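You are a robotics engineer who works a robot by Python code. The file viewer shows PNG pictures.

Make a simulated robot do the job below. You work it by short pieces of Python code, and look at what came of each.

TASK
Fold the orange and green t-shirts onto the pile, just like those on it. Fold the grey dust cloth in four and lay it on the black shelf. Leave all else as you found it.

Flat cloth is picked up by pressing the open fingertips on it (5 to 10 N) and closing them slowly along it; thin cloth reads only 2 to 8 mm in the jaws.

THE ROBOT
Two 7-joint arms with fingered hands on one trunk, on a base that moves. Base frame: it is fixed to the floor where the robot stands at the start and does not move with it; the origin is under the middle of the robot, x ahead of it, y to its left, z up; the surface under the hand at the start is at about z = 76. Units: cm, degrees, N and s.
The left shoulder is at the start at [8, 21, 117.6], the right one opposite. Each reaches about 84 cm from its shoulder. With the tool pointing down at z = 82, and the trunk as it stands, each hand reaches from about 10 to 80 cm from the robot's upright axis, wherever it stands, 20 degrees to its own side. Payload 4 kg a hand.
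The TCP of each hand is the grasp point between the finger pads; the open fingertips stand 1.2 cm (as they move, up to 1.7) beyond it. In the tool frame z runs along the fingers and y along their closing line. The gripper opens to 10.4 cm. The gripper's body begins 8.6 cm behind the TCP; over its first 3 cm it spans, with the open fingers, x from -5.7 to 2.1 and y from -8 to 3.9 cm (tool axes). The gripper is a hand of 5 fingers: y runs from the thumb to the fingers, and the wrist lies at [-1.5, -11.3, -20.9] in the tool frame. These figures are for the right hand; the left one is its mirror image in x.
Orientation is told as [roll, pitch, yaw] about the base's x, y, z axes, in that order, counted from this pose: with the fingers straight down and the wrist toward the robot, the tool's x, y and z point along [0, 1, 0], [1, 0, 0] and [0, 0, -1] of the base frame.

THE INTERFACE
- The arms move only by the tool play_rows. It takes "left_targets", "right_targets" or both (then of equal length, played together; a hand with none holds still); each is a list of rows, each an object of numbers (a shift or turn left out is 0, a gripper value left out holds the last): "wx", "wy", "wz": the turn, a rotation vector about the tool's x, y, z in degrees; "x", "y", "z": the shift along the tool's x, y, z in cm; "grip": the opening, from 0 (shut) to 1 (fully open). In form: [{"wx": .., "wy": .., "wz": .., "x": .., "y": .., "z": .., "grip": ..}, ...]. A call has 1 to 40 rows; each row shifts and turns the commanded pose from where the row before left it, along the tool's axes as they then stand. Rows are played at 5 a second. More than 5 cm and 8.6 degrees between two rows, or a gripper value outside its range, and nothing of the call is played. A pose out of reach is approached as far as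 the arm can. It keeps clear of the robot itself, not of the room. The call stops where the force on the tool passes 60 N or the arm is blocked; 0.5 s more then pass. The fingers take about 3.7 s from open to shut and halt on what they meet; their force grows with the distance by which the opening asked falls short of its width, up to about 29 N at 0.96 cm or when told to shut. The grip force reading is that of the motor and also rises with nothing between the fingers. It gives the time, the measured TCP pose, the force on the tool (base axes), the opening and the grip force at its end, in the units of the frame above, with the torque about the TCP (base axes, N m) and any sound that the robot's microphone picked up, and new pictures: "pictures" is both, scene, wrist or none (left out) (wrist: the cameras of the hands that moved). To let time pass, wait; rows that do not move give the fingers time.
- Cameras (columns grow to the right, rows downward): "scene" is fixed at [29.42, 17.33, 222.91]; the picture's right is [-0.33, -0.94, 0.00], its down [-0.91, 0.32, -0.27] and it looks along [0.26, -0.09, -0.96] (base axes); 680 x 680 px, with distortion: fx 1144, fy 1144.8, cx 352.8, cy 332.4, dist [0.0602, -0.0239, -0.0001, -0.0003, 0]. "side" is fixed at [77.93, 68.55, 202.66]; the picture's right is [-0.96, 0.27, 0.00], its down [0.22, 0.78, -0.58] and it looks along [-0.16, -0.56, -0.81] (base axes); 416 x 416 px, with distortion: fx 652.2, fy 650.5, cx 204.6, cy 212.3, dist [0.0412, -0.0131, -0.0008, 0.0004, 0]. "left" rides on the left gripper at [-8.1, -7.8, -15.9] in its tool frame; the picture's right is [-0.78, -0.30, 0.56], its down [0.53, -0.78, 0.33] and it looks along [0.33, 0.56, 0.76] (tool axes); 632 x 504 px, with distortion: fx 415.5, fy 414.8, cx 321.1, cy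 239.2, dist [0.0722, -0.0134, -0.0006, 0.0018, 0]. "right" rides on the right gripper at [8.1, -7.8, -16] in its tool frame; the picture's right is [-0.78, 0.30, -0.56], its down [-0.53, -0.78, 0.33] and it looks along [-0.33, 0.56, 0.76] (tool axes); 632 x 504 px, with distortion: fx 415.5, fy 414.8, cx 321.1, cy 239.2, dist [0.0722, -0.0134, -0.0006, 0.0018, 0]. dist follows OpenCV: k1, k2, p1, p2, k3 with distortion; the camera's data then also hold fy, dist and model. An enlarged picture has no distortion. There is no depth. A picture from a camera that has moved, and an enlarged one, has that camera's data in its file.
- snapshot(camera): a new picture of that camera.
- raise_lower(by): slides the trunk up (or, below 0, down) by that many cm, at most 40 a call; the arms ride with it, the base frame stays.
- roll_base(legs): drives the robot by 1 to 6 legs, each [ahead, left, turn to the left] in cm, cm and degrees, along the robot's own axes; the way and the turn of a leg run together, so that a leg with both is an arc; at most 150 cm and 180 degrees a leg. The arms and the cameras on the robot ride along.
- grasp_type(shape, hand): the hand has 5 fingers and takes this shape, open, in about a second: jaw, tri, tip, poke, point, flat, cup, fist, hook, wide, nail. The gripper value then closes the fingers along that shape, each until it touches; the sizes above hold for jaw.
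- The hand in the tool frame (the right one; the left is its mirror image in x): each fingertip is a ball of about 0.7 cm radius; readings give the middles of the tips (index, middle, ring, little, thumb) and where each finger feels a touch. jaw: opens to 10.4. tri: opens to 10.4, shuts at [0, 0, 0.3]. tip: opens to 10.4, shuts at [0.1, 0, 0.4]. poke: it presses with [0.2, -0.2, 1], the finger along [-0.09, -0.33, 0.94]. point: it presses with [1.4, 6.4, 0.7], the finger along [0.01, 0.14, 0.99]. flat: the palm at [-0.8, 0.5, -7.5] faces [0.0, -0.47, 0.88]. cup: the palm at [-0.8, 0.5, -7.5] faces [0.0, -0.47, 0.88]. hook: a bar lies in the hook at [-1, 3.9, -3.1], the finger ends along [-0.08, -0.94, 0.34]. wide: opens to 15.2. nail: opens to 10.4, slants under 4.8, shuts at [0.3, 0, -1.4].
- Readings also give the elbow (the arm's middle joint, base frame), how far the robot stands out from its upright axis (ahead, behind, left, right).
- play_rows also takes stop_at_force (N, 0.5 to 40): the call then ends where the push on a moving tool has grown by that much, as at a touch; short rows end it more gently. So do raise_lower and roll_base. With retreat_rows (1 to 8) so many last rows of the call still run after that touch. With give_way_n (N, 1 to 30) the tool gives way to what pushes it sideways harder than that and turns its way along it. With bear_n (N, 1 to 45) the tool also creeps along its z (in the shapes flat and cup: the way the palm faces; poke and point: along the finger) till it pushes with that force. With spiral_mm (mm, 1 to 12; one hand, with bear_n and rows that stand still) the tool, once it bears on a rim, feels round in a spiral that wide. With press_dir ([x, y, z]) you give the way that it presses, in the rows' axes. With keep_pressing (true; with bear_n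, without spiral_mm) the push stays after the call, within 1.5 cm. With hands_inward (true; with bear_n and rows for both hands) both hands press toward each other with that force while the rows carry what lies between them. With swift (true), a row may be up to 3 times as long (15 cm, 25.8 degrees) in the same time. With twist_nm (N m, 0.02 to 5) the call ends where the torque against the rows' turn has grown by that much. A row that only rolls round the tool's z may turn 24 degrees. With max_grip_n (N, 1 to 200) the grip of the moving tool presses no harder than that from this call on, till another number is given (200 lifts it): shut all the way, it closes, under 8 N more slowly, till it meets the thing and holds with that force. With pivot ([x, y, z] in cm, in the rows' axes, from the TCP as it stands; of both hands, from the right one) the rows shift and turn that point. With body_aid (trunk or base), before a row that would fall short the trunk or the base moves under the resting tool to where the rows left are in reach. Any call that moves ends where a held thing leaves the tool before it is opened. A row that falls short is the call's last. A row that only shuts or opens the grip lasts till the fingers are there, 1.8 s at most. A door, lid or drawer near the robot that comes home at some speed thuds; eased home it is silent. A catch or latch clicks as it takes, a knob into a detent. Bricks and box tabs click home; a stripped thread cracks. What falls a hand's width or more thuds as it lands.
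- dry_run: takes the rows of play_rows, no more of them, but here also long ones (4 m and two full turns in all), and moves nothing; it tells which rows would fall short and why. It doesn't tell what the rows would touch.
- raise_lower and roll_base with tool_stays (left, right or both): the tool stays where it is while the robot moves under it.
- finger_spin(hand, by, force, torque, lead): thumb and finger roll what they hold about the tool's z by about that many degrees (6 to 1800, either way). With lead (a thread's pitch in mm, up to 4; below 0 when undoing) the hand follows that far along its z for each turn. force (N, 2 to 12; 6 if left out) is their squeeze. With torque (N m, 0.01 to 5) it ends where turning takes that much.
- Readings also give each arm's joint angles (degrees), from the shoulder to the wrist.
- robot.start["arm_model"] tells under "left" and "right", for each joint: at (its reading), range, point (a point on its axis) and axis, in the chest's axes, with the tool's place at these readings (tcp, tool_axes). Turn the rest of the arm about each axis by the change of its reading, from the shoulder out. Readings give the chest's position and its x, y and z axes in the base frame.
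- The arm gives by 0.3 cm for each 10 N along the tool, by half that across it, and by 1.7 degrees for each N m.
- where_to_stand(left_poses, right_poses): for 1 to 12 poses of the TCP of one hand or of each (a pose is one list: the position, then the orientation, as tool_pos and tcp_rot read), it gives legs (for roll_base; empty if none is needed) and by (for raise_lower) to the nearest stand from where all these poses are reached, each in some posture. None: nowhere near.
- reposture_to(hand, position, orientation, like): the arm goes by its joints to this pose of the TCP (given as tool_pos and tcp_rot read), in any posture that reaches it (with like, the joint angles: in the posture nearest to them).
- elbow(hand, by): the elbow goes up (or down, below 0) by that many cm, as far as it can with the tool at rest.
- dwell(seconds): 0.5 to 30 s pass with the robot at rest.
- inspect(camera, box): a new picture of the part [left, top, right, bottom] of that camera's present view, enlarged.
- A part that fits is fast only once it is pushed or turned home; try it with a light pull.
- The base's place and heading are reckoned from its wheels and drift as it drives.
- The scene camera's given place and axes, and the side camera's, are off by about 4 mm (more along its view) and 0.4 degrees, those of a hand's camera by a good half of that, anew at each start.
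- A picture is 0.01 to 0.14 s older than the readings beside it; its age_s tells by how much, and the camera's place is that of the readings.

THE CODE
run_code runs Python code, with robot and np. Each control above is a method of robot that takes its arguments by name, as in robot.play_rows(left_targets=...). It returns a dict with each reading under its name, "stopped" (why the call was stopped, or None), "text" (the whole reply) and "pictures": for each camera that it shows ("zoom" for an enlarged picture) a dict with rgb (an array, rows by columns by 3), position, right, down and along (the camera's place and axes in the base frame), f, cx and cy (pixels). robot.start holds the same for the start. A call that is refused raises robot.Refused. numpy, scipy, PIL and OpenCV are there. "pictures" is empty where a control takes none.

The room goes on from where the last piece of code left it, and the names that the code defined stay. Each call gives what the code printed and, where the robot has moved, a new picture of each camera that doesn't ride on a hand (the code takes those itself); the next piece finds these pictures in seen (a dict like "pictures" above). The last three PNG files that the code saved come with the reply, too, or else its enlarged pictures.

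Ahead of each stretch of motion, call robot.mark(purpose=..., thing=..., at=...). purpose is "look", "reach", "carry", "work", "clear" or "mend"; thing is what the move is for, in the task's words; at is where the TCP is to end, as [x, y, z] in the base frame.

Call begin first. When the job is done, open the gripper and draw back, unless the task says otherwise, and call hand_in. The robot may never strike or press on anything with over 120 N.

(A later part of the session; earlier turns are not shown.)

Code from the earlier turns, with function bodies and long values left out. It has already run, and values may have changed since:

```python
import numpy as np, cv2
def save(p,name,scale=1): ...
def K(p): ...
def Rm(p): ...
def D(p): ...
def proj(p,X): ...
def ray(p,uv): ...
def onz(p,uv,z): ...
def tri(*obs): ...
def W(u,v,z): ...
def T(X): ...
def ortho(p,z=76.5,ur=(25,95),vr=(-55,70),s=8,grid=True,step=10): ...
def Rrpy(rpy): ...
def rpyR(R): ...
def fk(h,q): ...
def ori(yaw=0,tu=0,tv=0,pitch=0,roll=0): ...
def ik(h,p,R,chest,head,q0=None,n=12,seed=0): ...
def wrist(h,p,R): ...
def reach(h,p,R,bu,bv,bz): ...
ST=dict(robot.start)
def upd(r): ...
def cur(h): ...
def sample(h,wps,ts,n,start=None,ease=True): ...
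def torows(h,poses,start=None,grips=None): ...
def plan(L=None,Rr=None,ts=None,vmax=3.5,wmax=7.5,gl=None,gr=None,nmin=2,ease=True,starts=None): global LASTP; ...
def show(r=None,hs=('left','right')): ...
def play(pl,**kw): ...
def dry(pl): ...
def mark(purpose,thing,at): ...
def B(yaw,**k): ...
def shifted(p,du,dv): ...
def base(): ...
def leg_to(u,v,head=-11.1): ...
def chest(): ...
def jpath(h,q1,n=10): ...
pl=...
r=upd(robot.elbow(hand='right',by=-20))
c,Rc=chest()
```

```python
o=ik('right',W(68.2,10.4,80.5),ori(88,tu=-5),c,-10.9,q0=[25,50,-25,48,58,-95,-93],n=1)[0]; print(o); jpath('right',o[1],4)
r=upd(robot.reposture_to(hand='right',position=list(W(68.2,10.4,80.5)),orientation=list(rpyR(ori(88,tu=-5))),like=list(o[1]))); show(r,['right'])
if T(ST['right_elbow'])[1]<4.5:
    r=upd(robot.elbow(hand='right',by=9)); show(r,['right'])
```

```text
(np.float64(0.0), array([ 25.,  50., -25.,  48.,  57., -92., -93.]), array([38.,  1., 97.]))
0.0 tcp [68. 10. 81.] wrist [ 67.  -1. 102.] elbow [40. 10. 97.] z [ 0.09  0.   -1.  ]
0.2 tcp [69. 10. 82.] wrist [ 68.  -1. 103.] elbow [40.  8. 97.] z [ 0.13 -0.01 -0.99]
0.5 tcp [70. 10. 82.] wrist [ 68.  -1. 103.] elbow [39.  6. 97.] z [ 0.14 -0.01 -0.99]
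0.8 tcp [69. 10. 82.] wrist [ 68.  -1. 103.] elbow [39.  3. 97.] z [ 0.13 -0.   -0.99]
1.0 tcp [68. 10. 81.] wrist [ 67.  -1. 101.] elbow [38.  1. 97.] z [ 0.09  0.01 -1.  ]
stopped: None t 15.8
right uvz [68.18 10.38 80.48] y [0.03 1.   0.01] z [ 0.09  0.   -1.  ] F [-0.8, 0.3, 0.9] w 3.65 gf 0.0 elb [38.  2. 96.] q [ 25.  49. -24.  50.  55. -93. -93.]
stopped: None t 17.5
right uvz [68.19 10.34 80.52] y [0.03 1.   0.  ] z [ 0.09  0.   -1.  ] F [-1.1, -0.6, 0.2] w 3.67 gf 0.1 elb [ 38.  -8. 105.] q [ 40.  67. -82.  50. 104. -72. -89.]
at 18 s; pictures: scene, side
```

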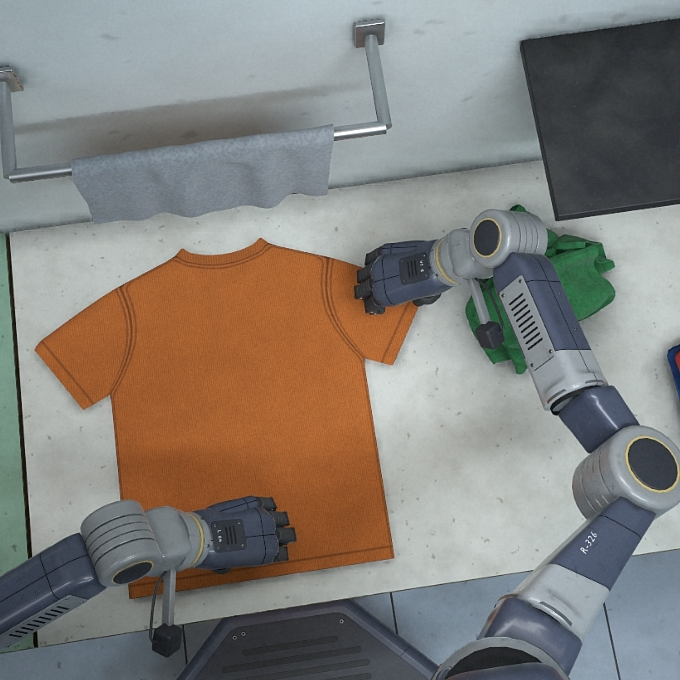

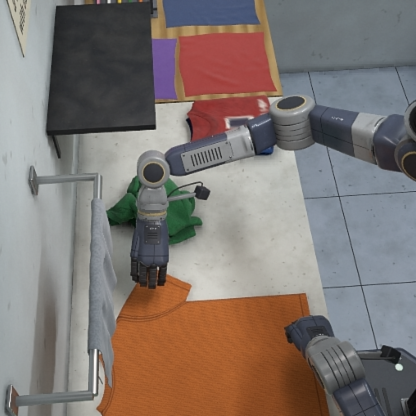

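```python
pl=plan(L=[(W(37.9,22,81.5),ori(-90)),(W(37.7,18.6,78.5),ori(-90))],Rr=[(W(68.4,10.6,79.3),ori(88,tu=-3)),(W(68.6,10.7,78.5),ori(88,tu=-2))],vmax=2.5)
dry(pl)
mark('reach','orange t-shirt',W(37.7,18.6,78.5))
r=play(pl,pictures='wrist')
def tips(h):
    p,R=cur(h); return p+np.array(ST[h+'_fingertips'])@R.T
def pair(r=None,name='a.png',s=1.2):
    a=robot.snapshot(camera='left')['pictures']['left']; b=robot.snapshot(camera='right')['pictures']['right']
    save(np.hstack([a['rgb'],b['rgb']]),name,s); return a,b
a,b=pair()
def draw(im,X,ur,vr,s,col=(255,0,255)):
    for u,v,_ in T(np.atleast_2d(X)): cv2.circle(im,(int((vr[1]-v)*s),int((ur[1]-u)*s)),int(0.7*s),col,1)
    return im
i1=draw(ortho(a,76.2,(30,48),(10,28),30,step=2),tips('left'),(30,48),(10,28),30)
i2=draw(ortho(b,76.2,(59,77),(2,20),30,step=2),tips('right'),(59,77),(2,20),30)
save(np.hstack([i1,i2]),'b.png')
```

```text
8 rows: every row is in reach
left fingertips at the last pose, as now bent (base frame): [[39.5, 9.0, 78.0], [41.2, 8.6, 78.0], [42.8, 8.3, 78.4], [44.3, 7.8, 79.7], [41.0, 13.4, 78.2]]
right fingertips at the last pose, as now bent (base frame): [[69.4, -0.1, 78.1], [71.0, -0.5, 78.1], [72.6, -0.7, 78.6], [74.1, -0.9, 79.9], [68.8, -5.2, 78.2]]
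stopped: None t 20.2
left uvz [37.74 18.74 78.44] y [ 0. -1. -0.] z [-0.  0. -1.] F [-0.9, 0.2, -0.5] w 3.17 gf 0.1 elb [37. 60. 95.] q [ 13.  40. -90.  99.  45. -60.  -8.]
right uvz [68.6  10.68 78.49] y [ 0.03  1.   -0.  ] z [ 0.03 -0.   -1.  ] F [-0.7, 0.6, 0.1] w 3.67 gf 0.1 elb [ 40.  -6. 105.] q [ 35.  66. -80.  42. 105. -74. -91.]
at 20 s; pictures: scene, side, a.png, b.png
```

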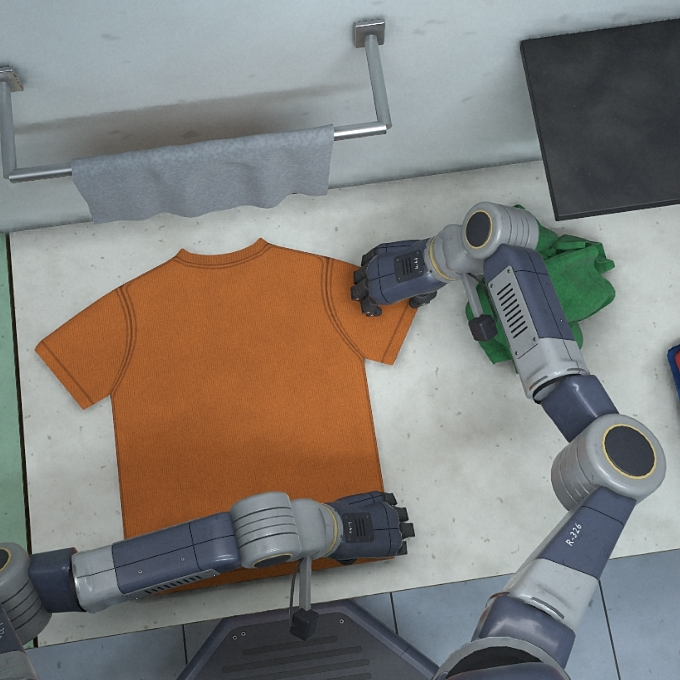

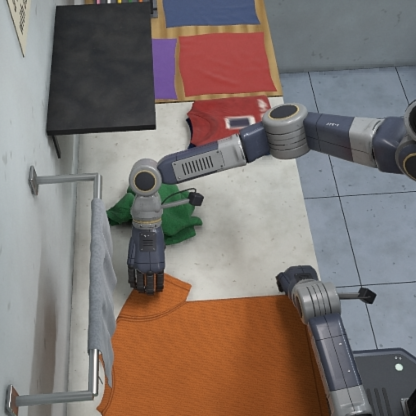

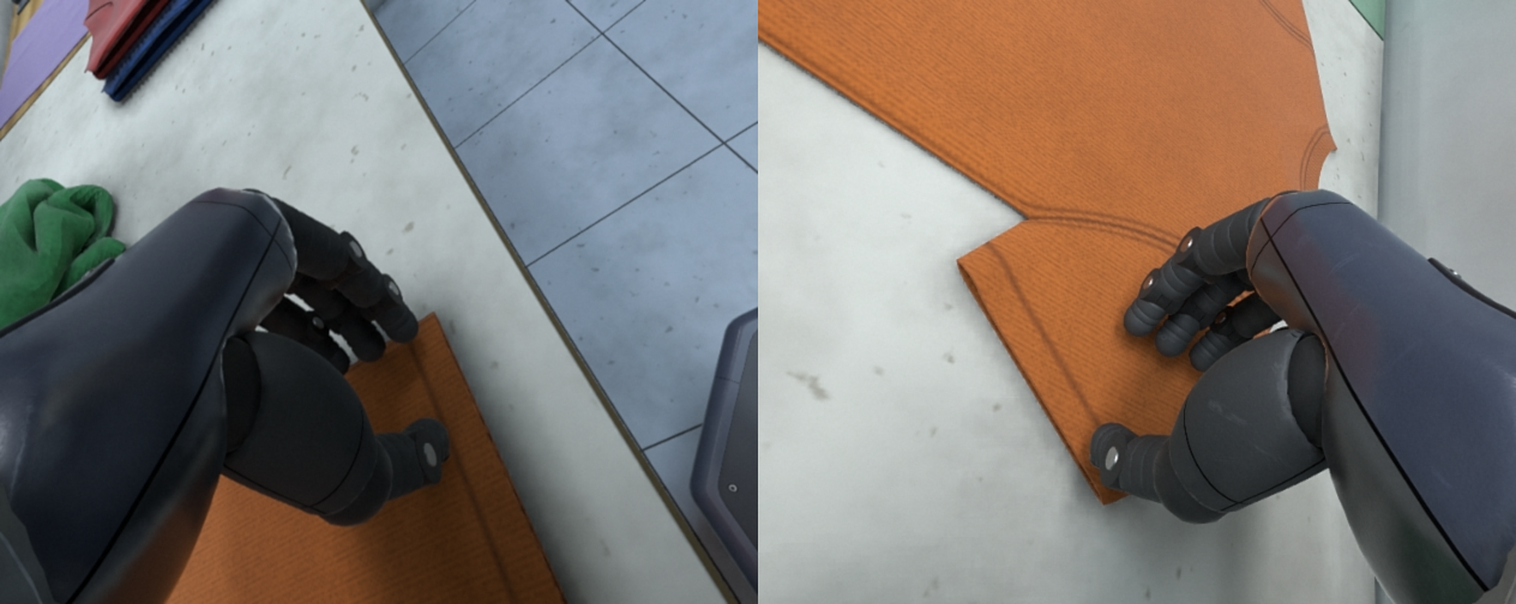

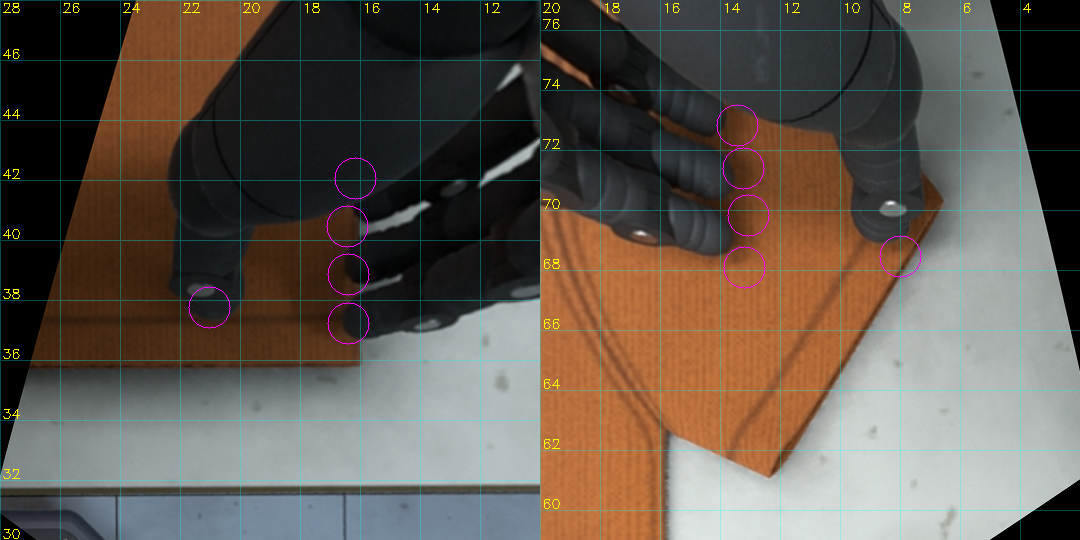

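```python
mark('reach','orange t-shirt',W(37.7,18.7,77.3))
r=upd(robot.play_rows(left_targets=[dict(z=0.3,y=-0.05)]+[{}]*4,right_targets=[dict(z=0.3,y=0.3)]+[{}]*4,bear_n=7)); show(r); print(r['text'])
```

```text
stopped: None t 21.7
left uvz [37.61 18.73 77.28] y [-0. -1.  0.] z [-0. -0. -1.] F [0.6, 0.6, 6.6] w 3.08 gf 0.1 elb [36. 60. 94.] q [ 14.  39. -92.  97.  45. -58. -10.]
right uvz [68.66 11.03 77.36] y [ 0.03  1.   -0.  ] z [ 0.03 -0.   -1.  ] F [-2.3, -1.5, 6.7] w 3.71 gf 0.1 elb [ 40.  -5. 104.] q [ 34.  65. -80.  39. 104. -73. -93.]
time_s: 21.7
left_tool_pos: [40.51, 11.14, 77.28]
left_tcp_rot: [-0.2, -0.1, -101.1]
left_contact_force: [0.6, 0.6, 6.6]
left_mean force: [0.47, 0.51, 3.29]
left_torque: [-0.15, 0.23, -0.02]
left_grip_width: 3.08
left_finger_force: 0.1
left_shape: jaw
left_fingertips: [[-0.7, 2.19, 0.35], [1.11, 2.34, 0.37], [2.72, 2.33, 0.03], [4.31, 2.58, -1.26], [0.01, -2.27, 0.34]]
left_joint angles: [13.9, 38.6, -91.7, 97.4, 44.7, -58.1, -9.7]
left_elbow: [46.8, 51.7, 94.2]
right_tool_pos: [69.5, -2.4, 77.36]
right_tcp_rot: [-2.0, 0.0, 76.9]
right_contact_force: [-2.3, -1.5, 6.7]
right_mean force: [-1.67, -0.98, 3.29]
right_torque: [0.2, -0.09, -0.26]
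right_grip_width: 3.71
right_finger_force: 0.1
right_shape: jaw
right_fingertips: [[0.61, 2.5, 0.41], [-1.13, 2.42, 0.38], [-2.71, 2.63, -0.04], [-4.16, 2.88, -1.32], [-0.06, -2.71, 0.24]]
right_joint angles: [33.7, 64.8, -79.8, 39.2, 104.4, -72.9, -92.8]
right_elbow: [38.1, -12.9, 104.5]
left joints allow a turn about the tool's z of: [170.0, -110.0]
right joints allow a turn about the tool's z of: [220.0, -30.0]
trunk travel left (down, up): [-55.1, 28.9]
robot x, y, heading: [16.51, 30.03, -11.0]
stands out: [64.0, 27.0, 33.0, 45.0]
chest position: [16.54, 29.54, 117.61]
chest axes: [[0.9821, -0.1884, -0.0014], [0.1884, 0.9821, 0.0004], [0.0013, -0.0007, 1.0]]
at 22 s; pictures: scene, side
```

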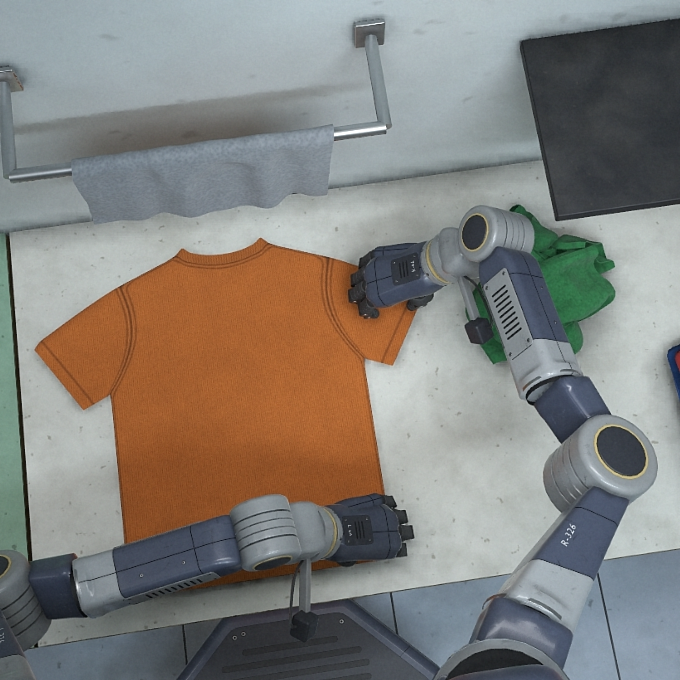

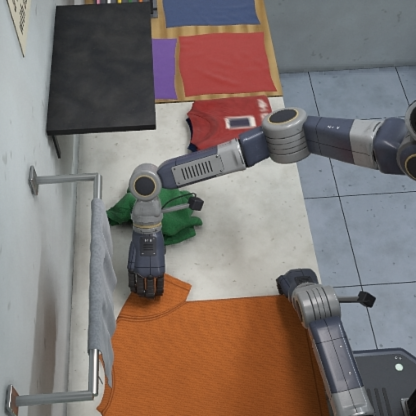

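```python
def pinch(hs,shift=None,bear=7,pre=0,step=0.42,extra=3,**kw):
    shift=shift or {}; g0={h:ST[h+'_grip_width']/10.4 for h in hs}
    n=max(1,int(max(g0.values())*10.4/step)); n=min(n,max(1,int(min(g0.values())*10.4/0.33)))
    rows={}
    for h in hs:
        rw=[{} for _ in range(pre)]
        for i in range(n): rw.append(dict(grip=float(max(0,g0[h]*(1-(i+1)/n))),y=float(shift.get(h,0)/n)))
        rows[h+'_targets']=rw+[{} for _ in range(extra)]
    r=upd(robot.play_rows(**rows,bear_n=bear,**kw)); show(r,hs)
    for h in hs: print(h,ST[h+'_fingertips'],{k:v for k,v in r.items() if h in k and 'touch' in k})
    return r
mark('work','orange t-shirt',W(37.6,20.1,77.3))
r=pinch(['left','right'],{'left':-1.3,'right':1.6})
a=robot.inspect(camera='left',box=[230,200,430,420])['pictures']['zoom']; b=robot.inspect(camera='right',box=[200,200,400,420])['pictures']['zoom']
save(np.hstack([a['rgb'],b['rgb']]),'a.png',1.2)
```

```text
stopped: None t 24.4
left uvz [37.66 20.04 77.18] y [-0. -1.  0.] z [-0. -0. -1.] F [-0.1, -0.1, 7.1] w 0.27 gf 29.5 elb [35. 61. 94.] q [ 18.  38. -94.  99.  45. -58. -11.]
right uvz [68.8  12.77 77.34] y [0.04 1.   0.  ] z [ 0.04  0.   -1.  ] F [0.8, 0.0, 5.2] w 0.31 gf 29.4 elb [ 40.  -5. 104.] q [ 32.  64. -80.  40. 104. -72. -91.]
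left [[-0.58, 0.83, 0.3], [1.15, 0.69, 0.22], [2.74, 0.52, 0.04], [4.29, 0.63, -1.2], [0.18, 0.92, -0.49]] {}
right [[1.51, 0.76, 0.32], [-1.09, 0.61, 0.25], [-2.68, 0.39, 0.14], [-4.26, 0.61, -1.22], [0.3, 0.35, -0.17]] {}
at 24 s; pictures: scene, side, a.png
```

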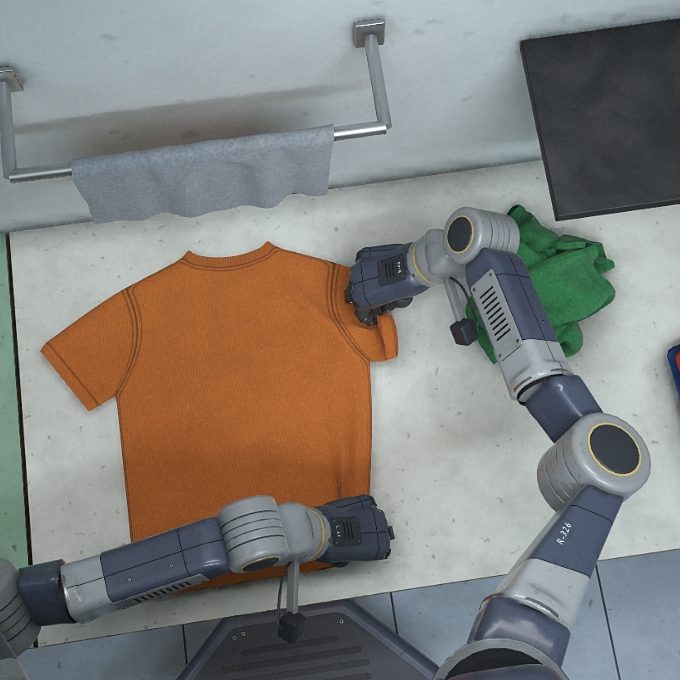

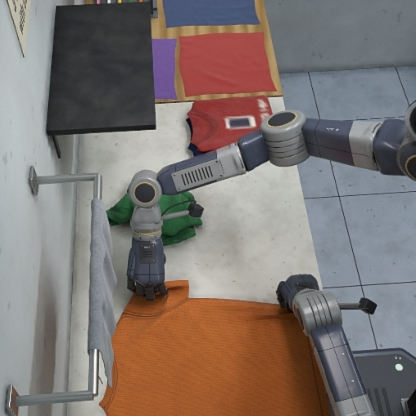

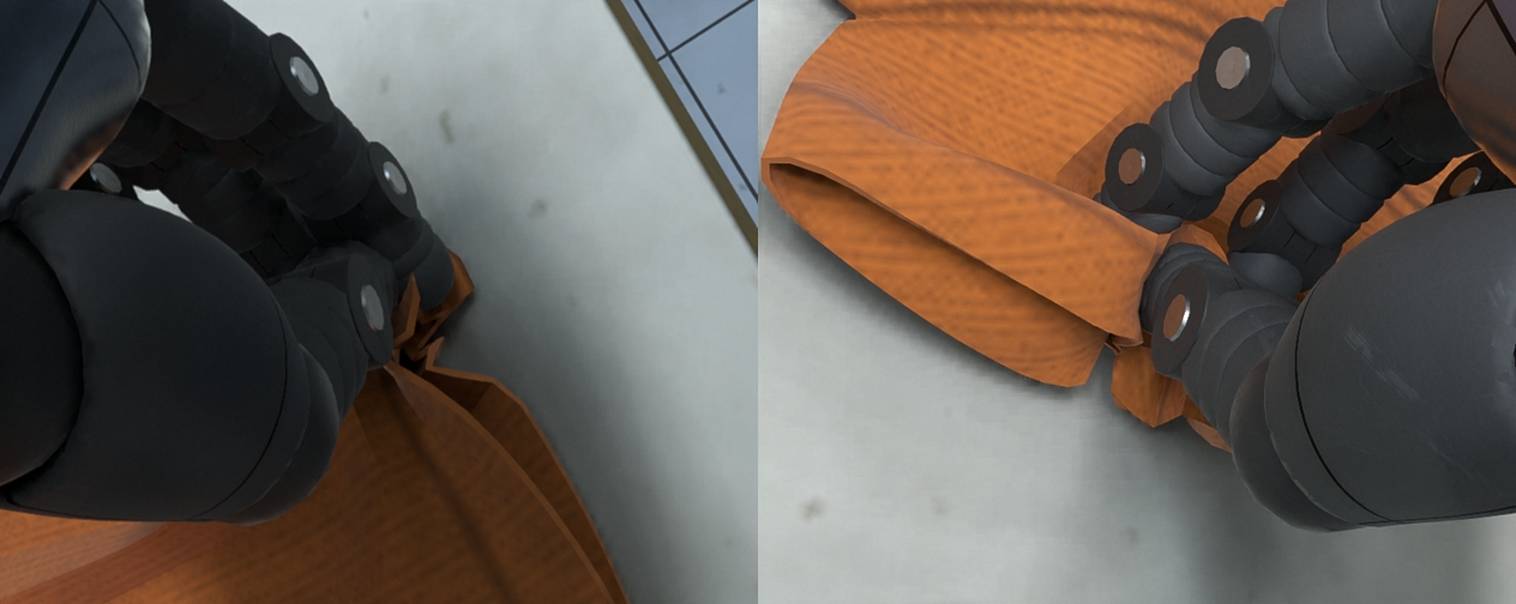

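```python
def sc(p=None): return shifted(p or robot.snapshot(camera='scene')['pictures']['scene'],*OFF)
OFF=(-0.6,0.0)
save(ortho(sc(),76.2,(28,88),(0,64),14,step=5),'b.png')
pl=plan(L=[(W(37.7,20.6,79.6),ori(-90,tv=6)),(W(37.7,23.5,81.2),ori(-90,tv=18))],Rr=[(W(68.8,15,82.5),ori(88,tu=-5,tv=8)),(W(68.8,23,86),ori(88,tu=-10,tv=22))],vmax=2.0)
dry(pl)
mark('work','orange t-shirt',W(68.8,23,86))
r=play(pl); pair();
```

```text
9 rows: every row is in reach
left fingertips at the last pose, as now bent (base frame): [[40.6, 15.5, 80.7], [42.5, 14.9, 80.8], [44.1, 14.9, 80.9], [45.7, 14.8, 82.2], [41.4, 14.9, 81.6]]
right fingertips at the last pose, as now bent (base frame): [[71.4, 10.3, 84.6], [73.2, 9.5, 85.3], [74.5, 8.9, 85.9], [76.0, 9.3, 87.3], [71.8, 9.9, 85.6]]
stopped: None t 28.1
left uvz [37.69 23.53 80.89] y [ 0.   -0.95  0.3 ] z [ 0.   -0.3  -0.95] F [0.8, 0.3, 0.0] w 0.13 gf 29.1 elb [29. 69. 95.] q [  49.   38. -112.  109.   60.  -42.  -32.]
right uvz [68.7  22.9  85.64] y [ 0.06  0.93 -0.37] z [ 0.17 -0.38 -0.91] F [-2.1, 0.3, -1.0] w 0.04 gf 29.1 elb [ 45.  -1. 112.] q [ 22.  79. -90.  64.  84. -67. -50.]
at 28 s; pictures: scene, side, b.png, a.png
```

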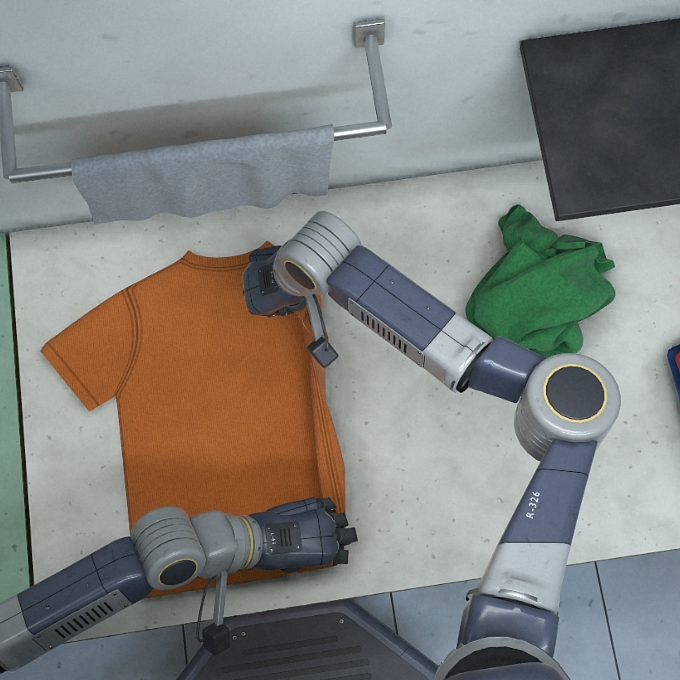

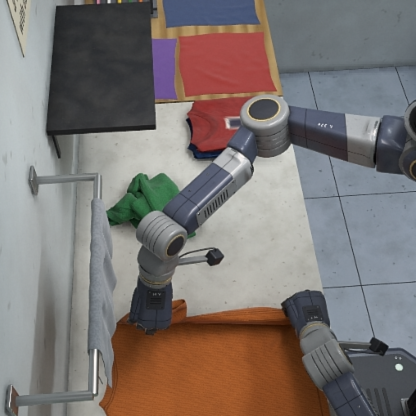

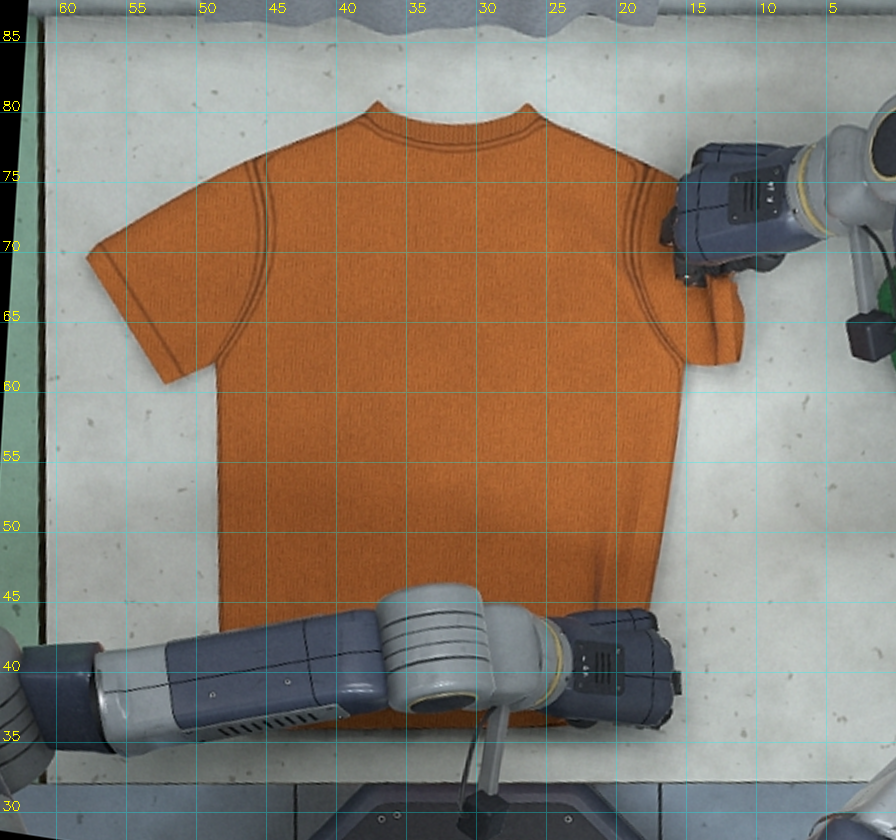

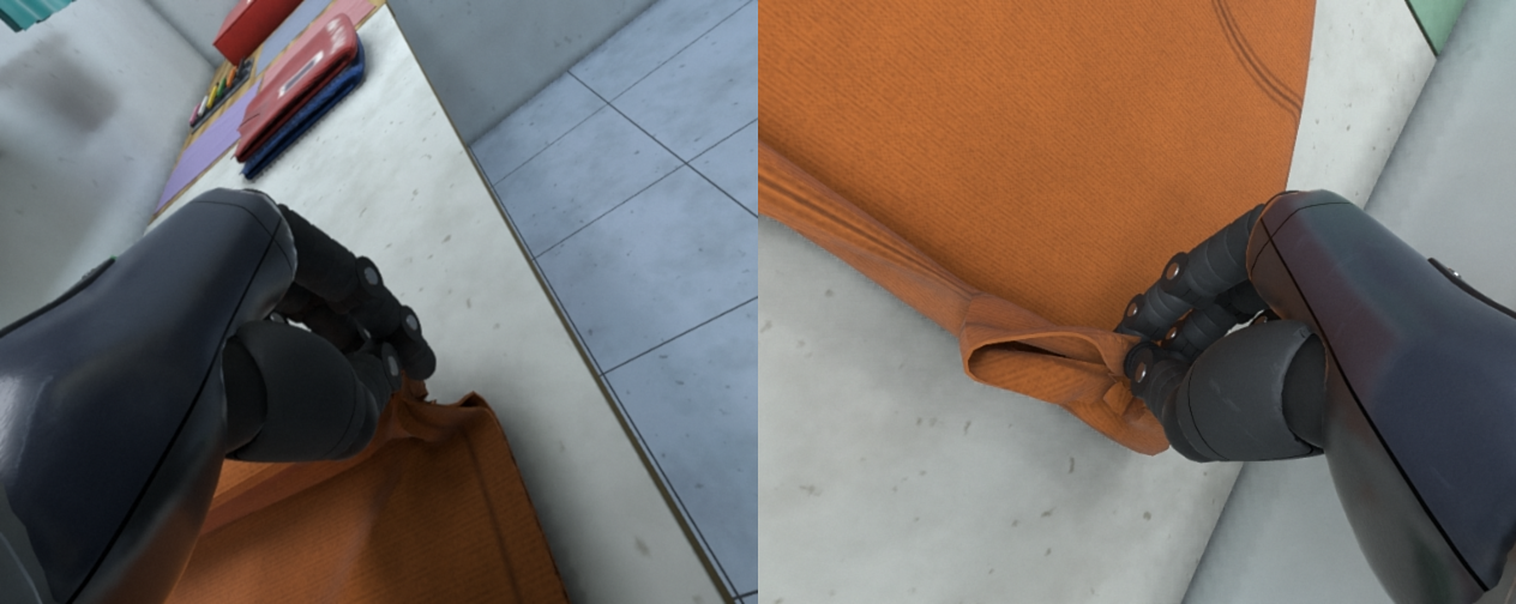

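```python
def zoom(cam,box,name=None,s=1):
    p=robot.inspect(camera=cam,box=[int(x) for x in box])['pictures']['zoom']
    if name: save(p,name,s)
    return p
zoom('side',[90,240,340,400],'a.png',2.4); zoom('left',[150,250,480,504],'b.png',1.5); zoom('right',[0,90,400,420],'c.png',1.5);
```

```text
at 28 s; pictures: a.png, b.png, c.png
```

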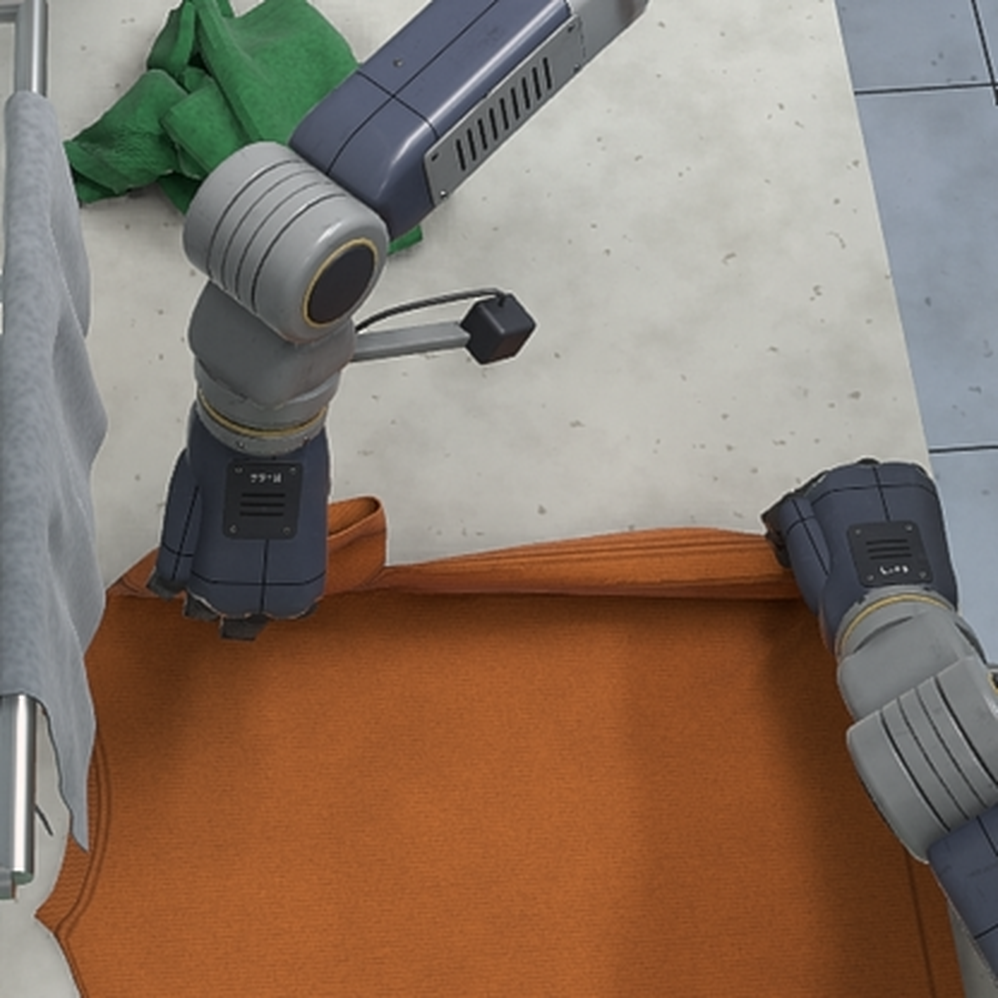

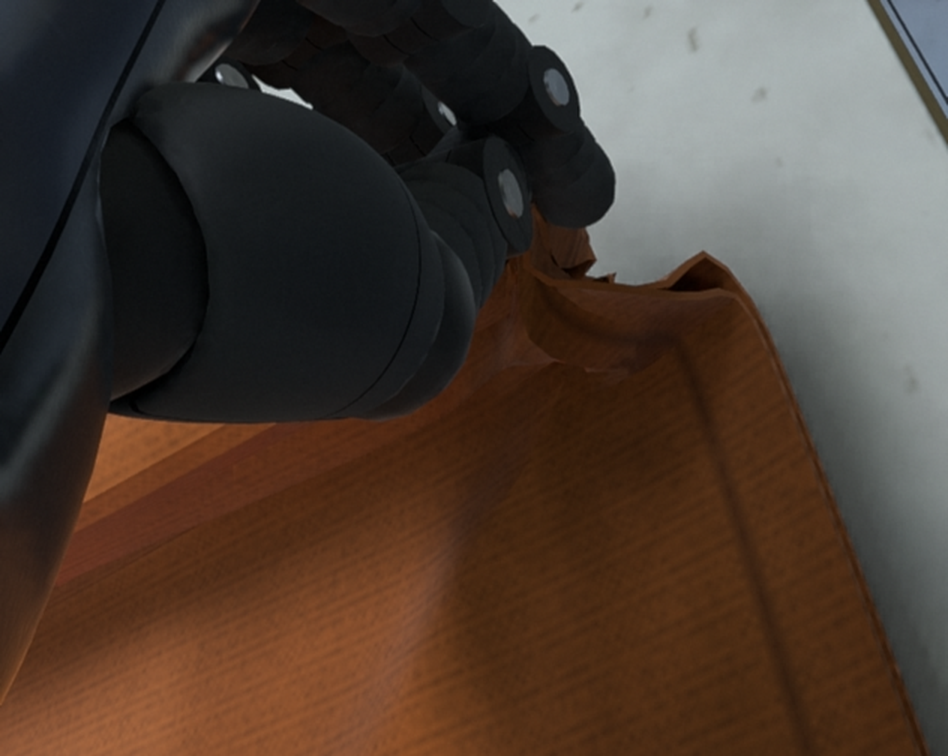

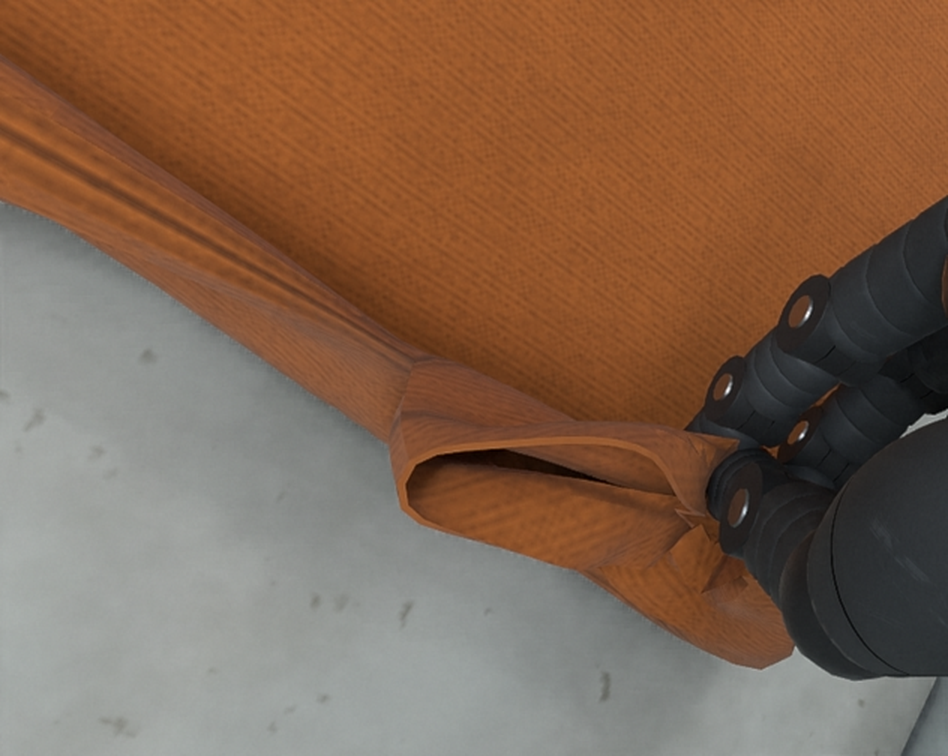

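```python
pl=plan(L=[(W(37.6,26.3,80.6),ori(-90,tv=28)),(W(37.5,28.2,79.0),ori(-90,tv=36))],Rr=[(W(68.9,29.5,84),ori(88,tu=-12,tv=40)),(W(69,33.3,79.8),ori(88,tu=-12,tv=54))],vmax=2.5)
dry(pl)
mark('work','orange t-shirt',W(69,33.3,79.8))
r=play(pl); a,b=pair()
save(ortho(sc(),76.8,(28,88),(0,64),14,step=5),'b.png')
zoom('side',[90,250,340,416],'c.png',2.2);
```

```text
6 rows: every row is in reach
left fingertips at the last pose, as now bent (base frame): [[41.4, 20.1, 79.0], [43.2, 19.5, 79.1], [44.8, 19.6, 79.2], [46.5, 19.8, 80.2], [42.2, 19.7, 80.0]]
right fingertips at the last pose, as now bent (base frame): [[73.7, 19.7, 78.4], [75.5, 19.4, 79.3], [76.8, 19.1, 80.1], [78.4, 20.1, 81.0], [74.2, 20.0, 79.4]]
stopped: None t 30.8
left uvz [37.52 28.21 78.91] y [ 0.   -0.81  0.59] z [-0.   -0.59 -0.81] F [0.8, 0.4, -1.1] w 0.13 gf 28.9 elb [20. 73. 95.] q [  79.   38. -130.  101.  110.  -39.  -91.]
right uvz [69.02 33.39 79.8 ] y [ 0.13  0.59 -0.79] z [ 0.18 -0.8  -0.57] F [-1.2, 0.5, -1.8] w 0.04 gf 28.8 elb [ 45.  23. 110.] q [ -26.   75. -101.   16.   75.  -76.  -43.]
at 31 s; pictures: scene, side, a.png, b.png, c.png
```

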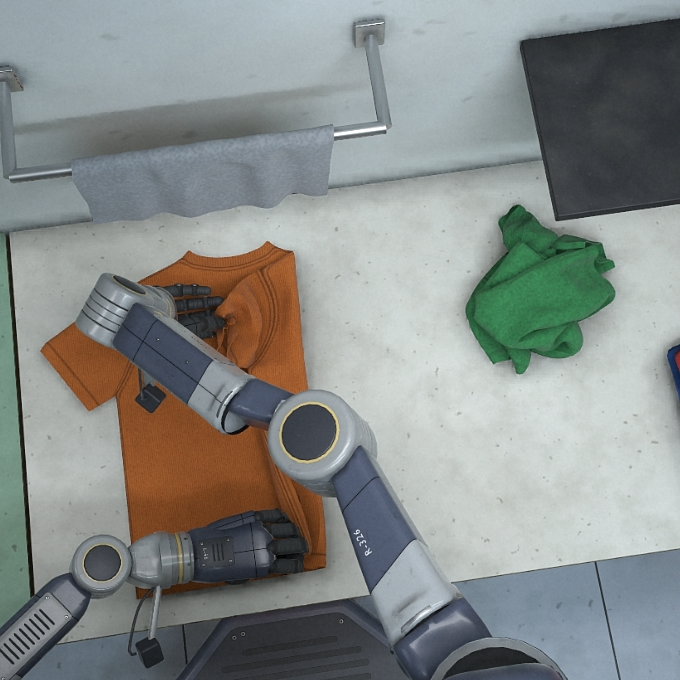

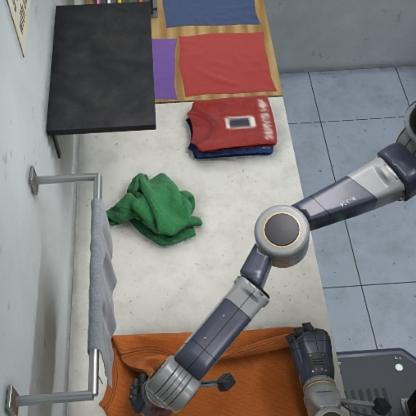

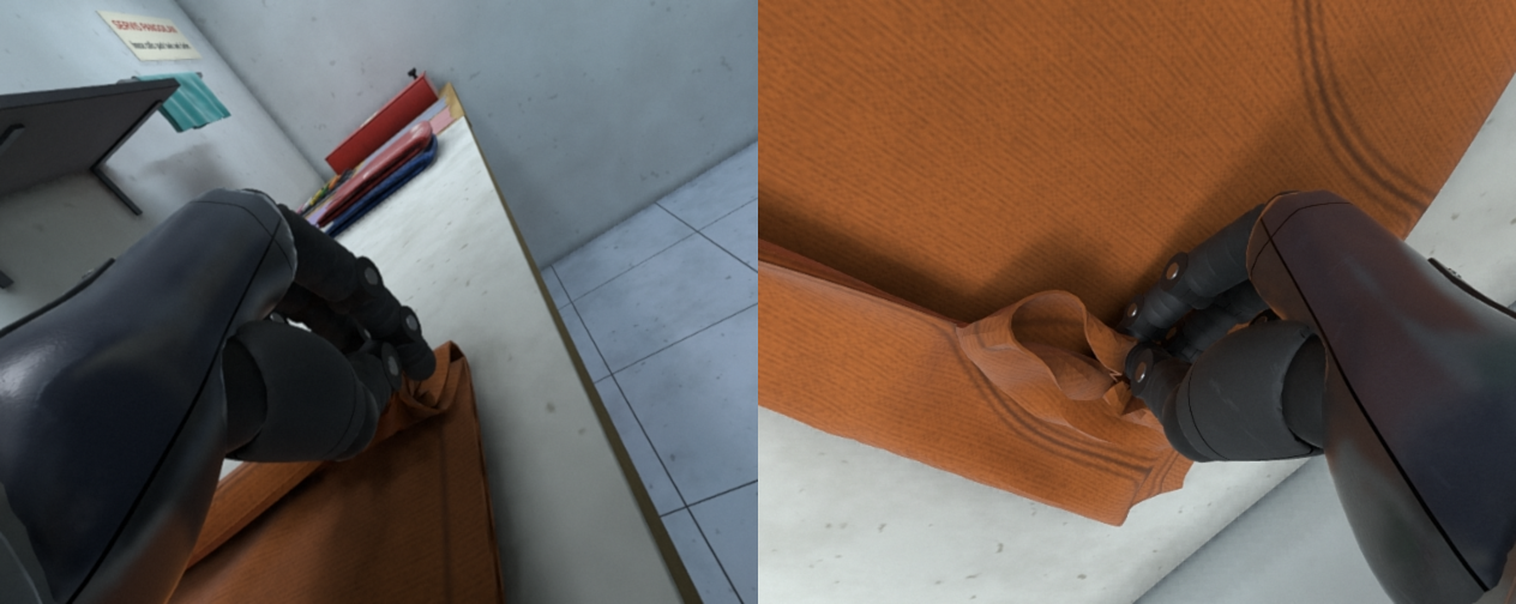

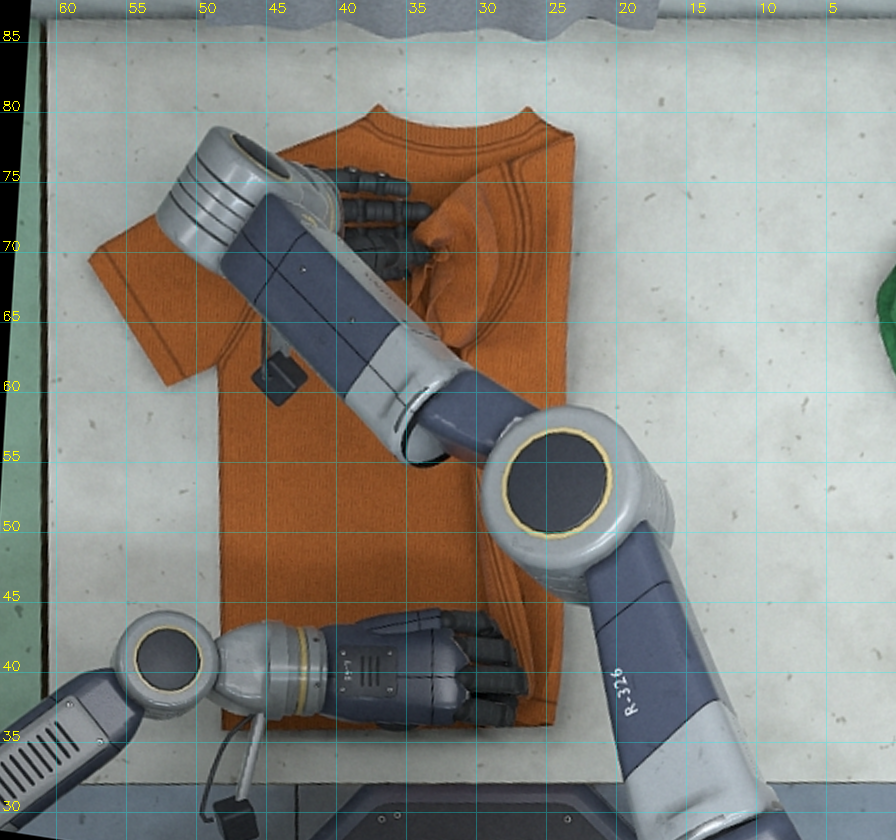

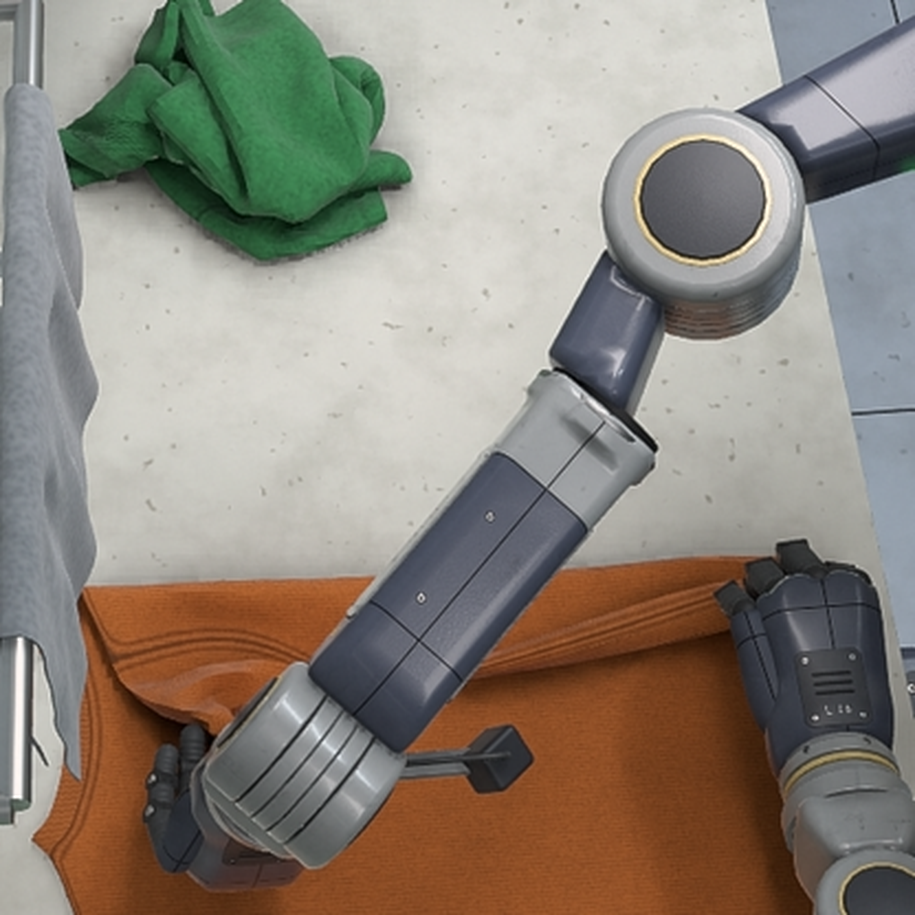

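```python
mark('work','orange t-shirt',W(37.4,27.0,78.7))
pl=plan(L=[(W(37.4,27.0,78.7),None)],Rr=[(W(68.9,33.3,79.9),None)],nmin=3)
pl['left_targets']+=[dict(grip=0.1),dict(grip=0.2),dict(grip=0.26),{}]
pl['right_targets']+=[dict(grip=0.1),dict(grip=0.2),dict(grip=0.26),{}]
r=play(pl); a,b=pair()
save(ortho(sc(),76.8,(28,88),(0,64),14,step=5),'b.png')
```

```text
stopped: None t 33.7
left uvz [37.35 27.03 78.73] y [ 0.   -0.81  0.59] z [-0.   -0.59 -0.81] F [0.5, -1.2, 1.0] w 2.79 gf 0.1 elb [21. 72. 94.] q [  77.   37. -130.  100.  108.  -37.  -90.]
right uvz [68.92 33.29 79.89] y [ 0.13  0.59 -0.8 ] z [ 0.18 -0.8  -0.57] F [-1.1, 0.6, -1.6] w 2.54 gf 0.0 elb [ 46.  22. 110.] q [ -26.   76. -101.   17.   75.  -76.  -43.]
at 34 s; pictures: scene, side, a.png, b.png
```

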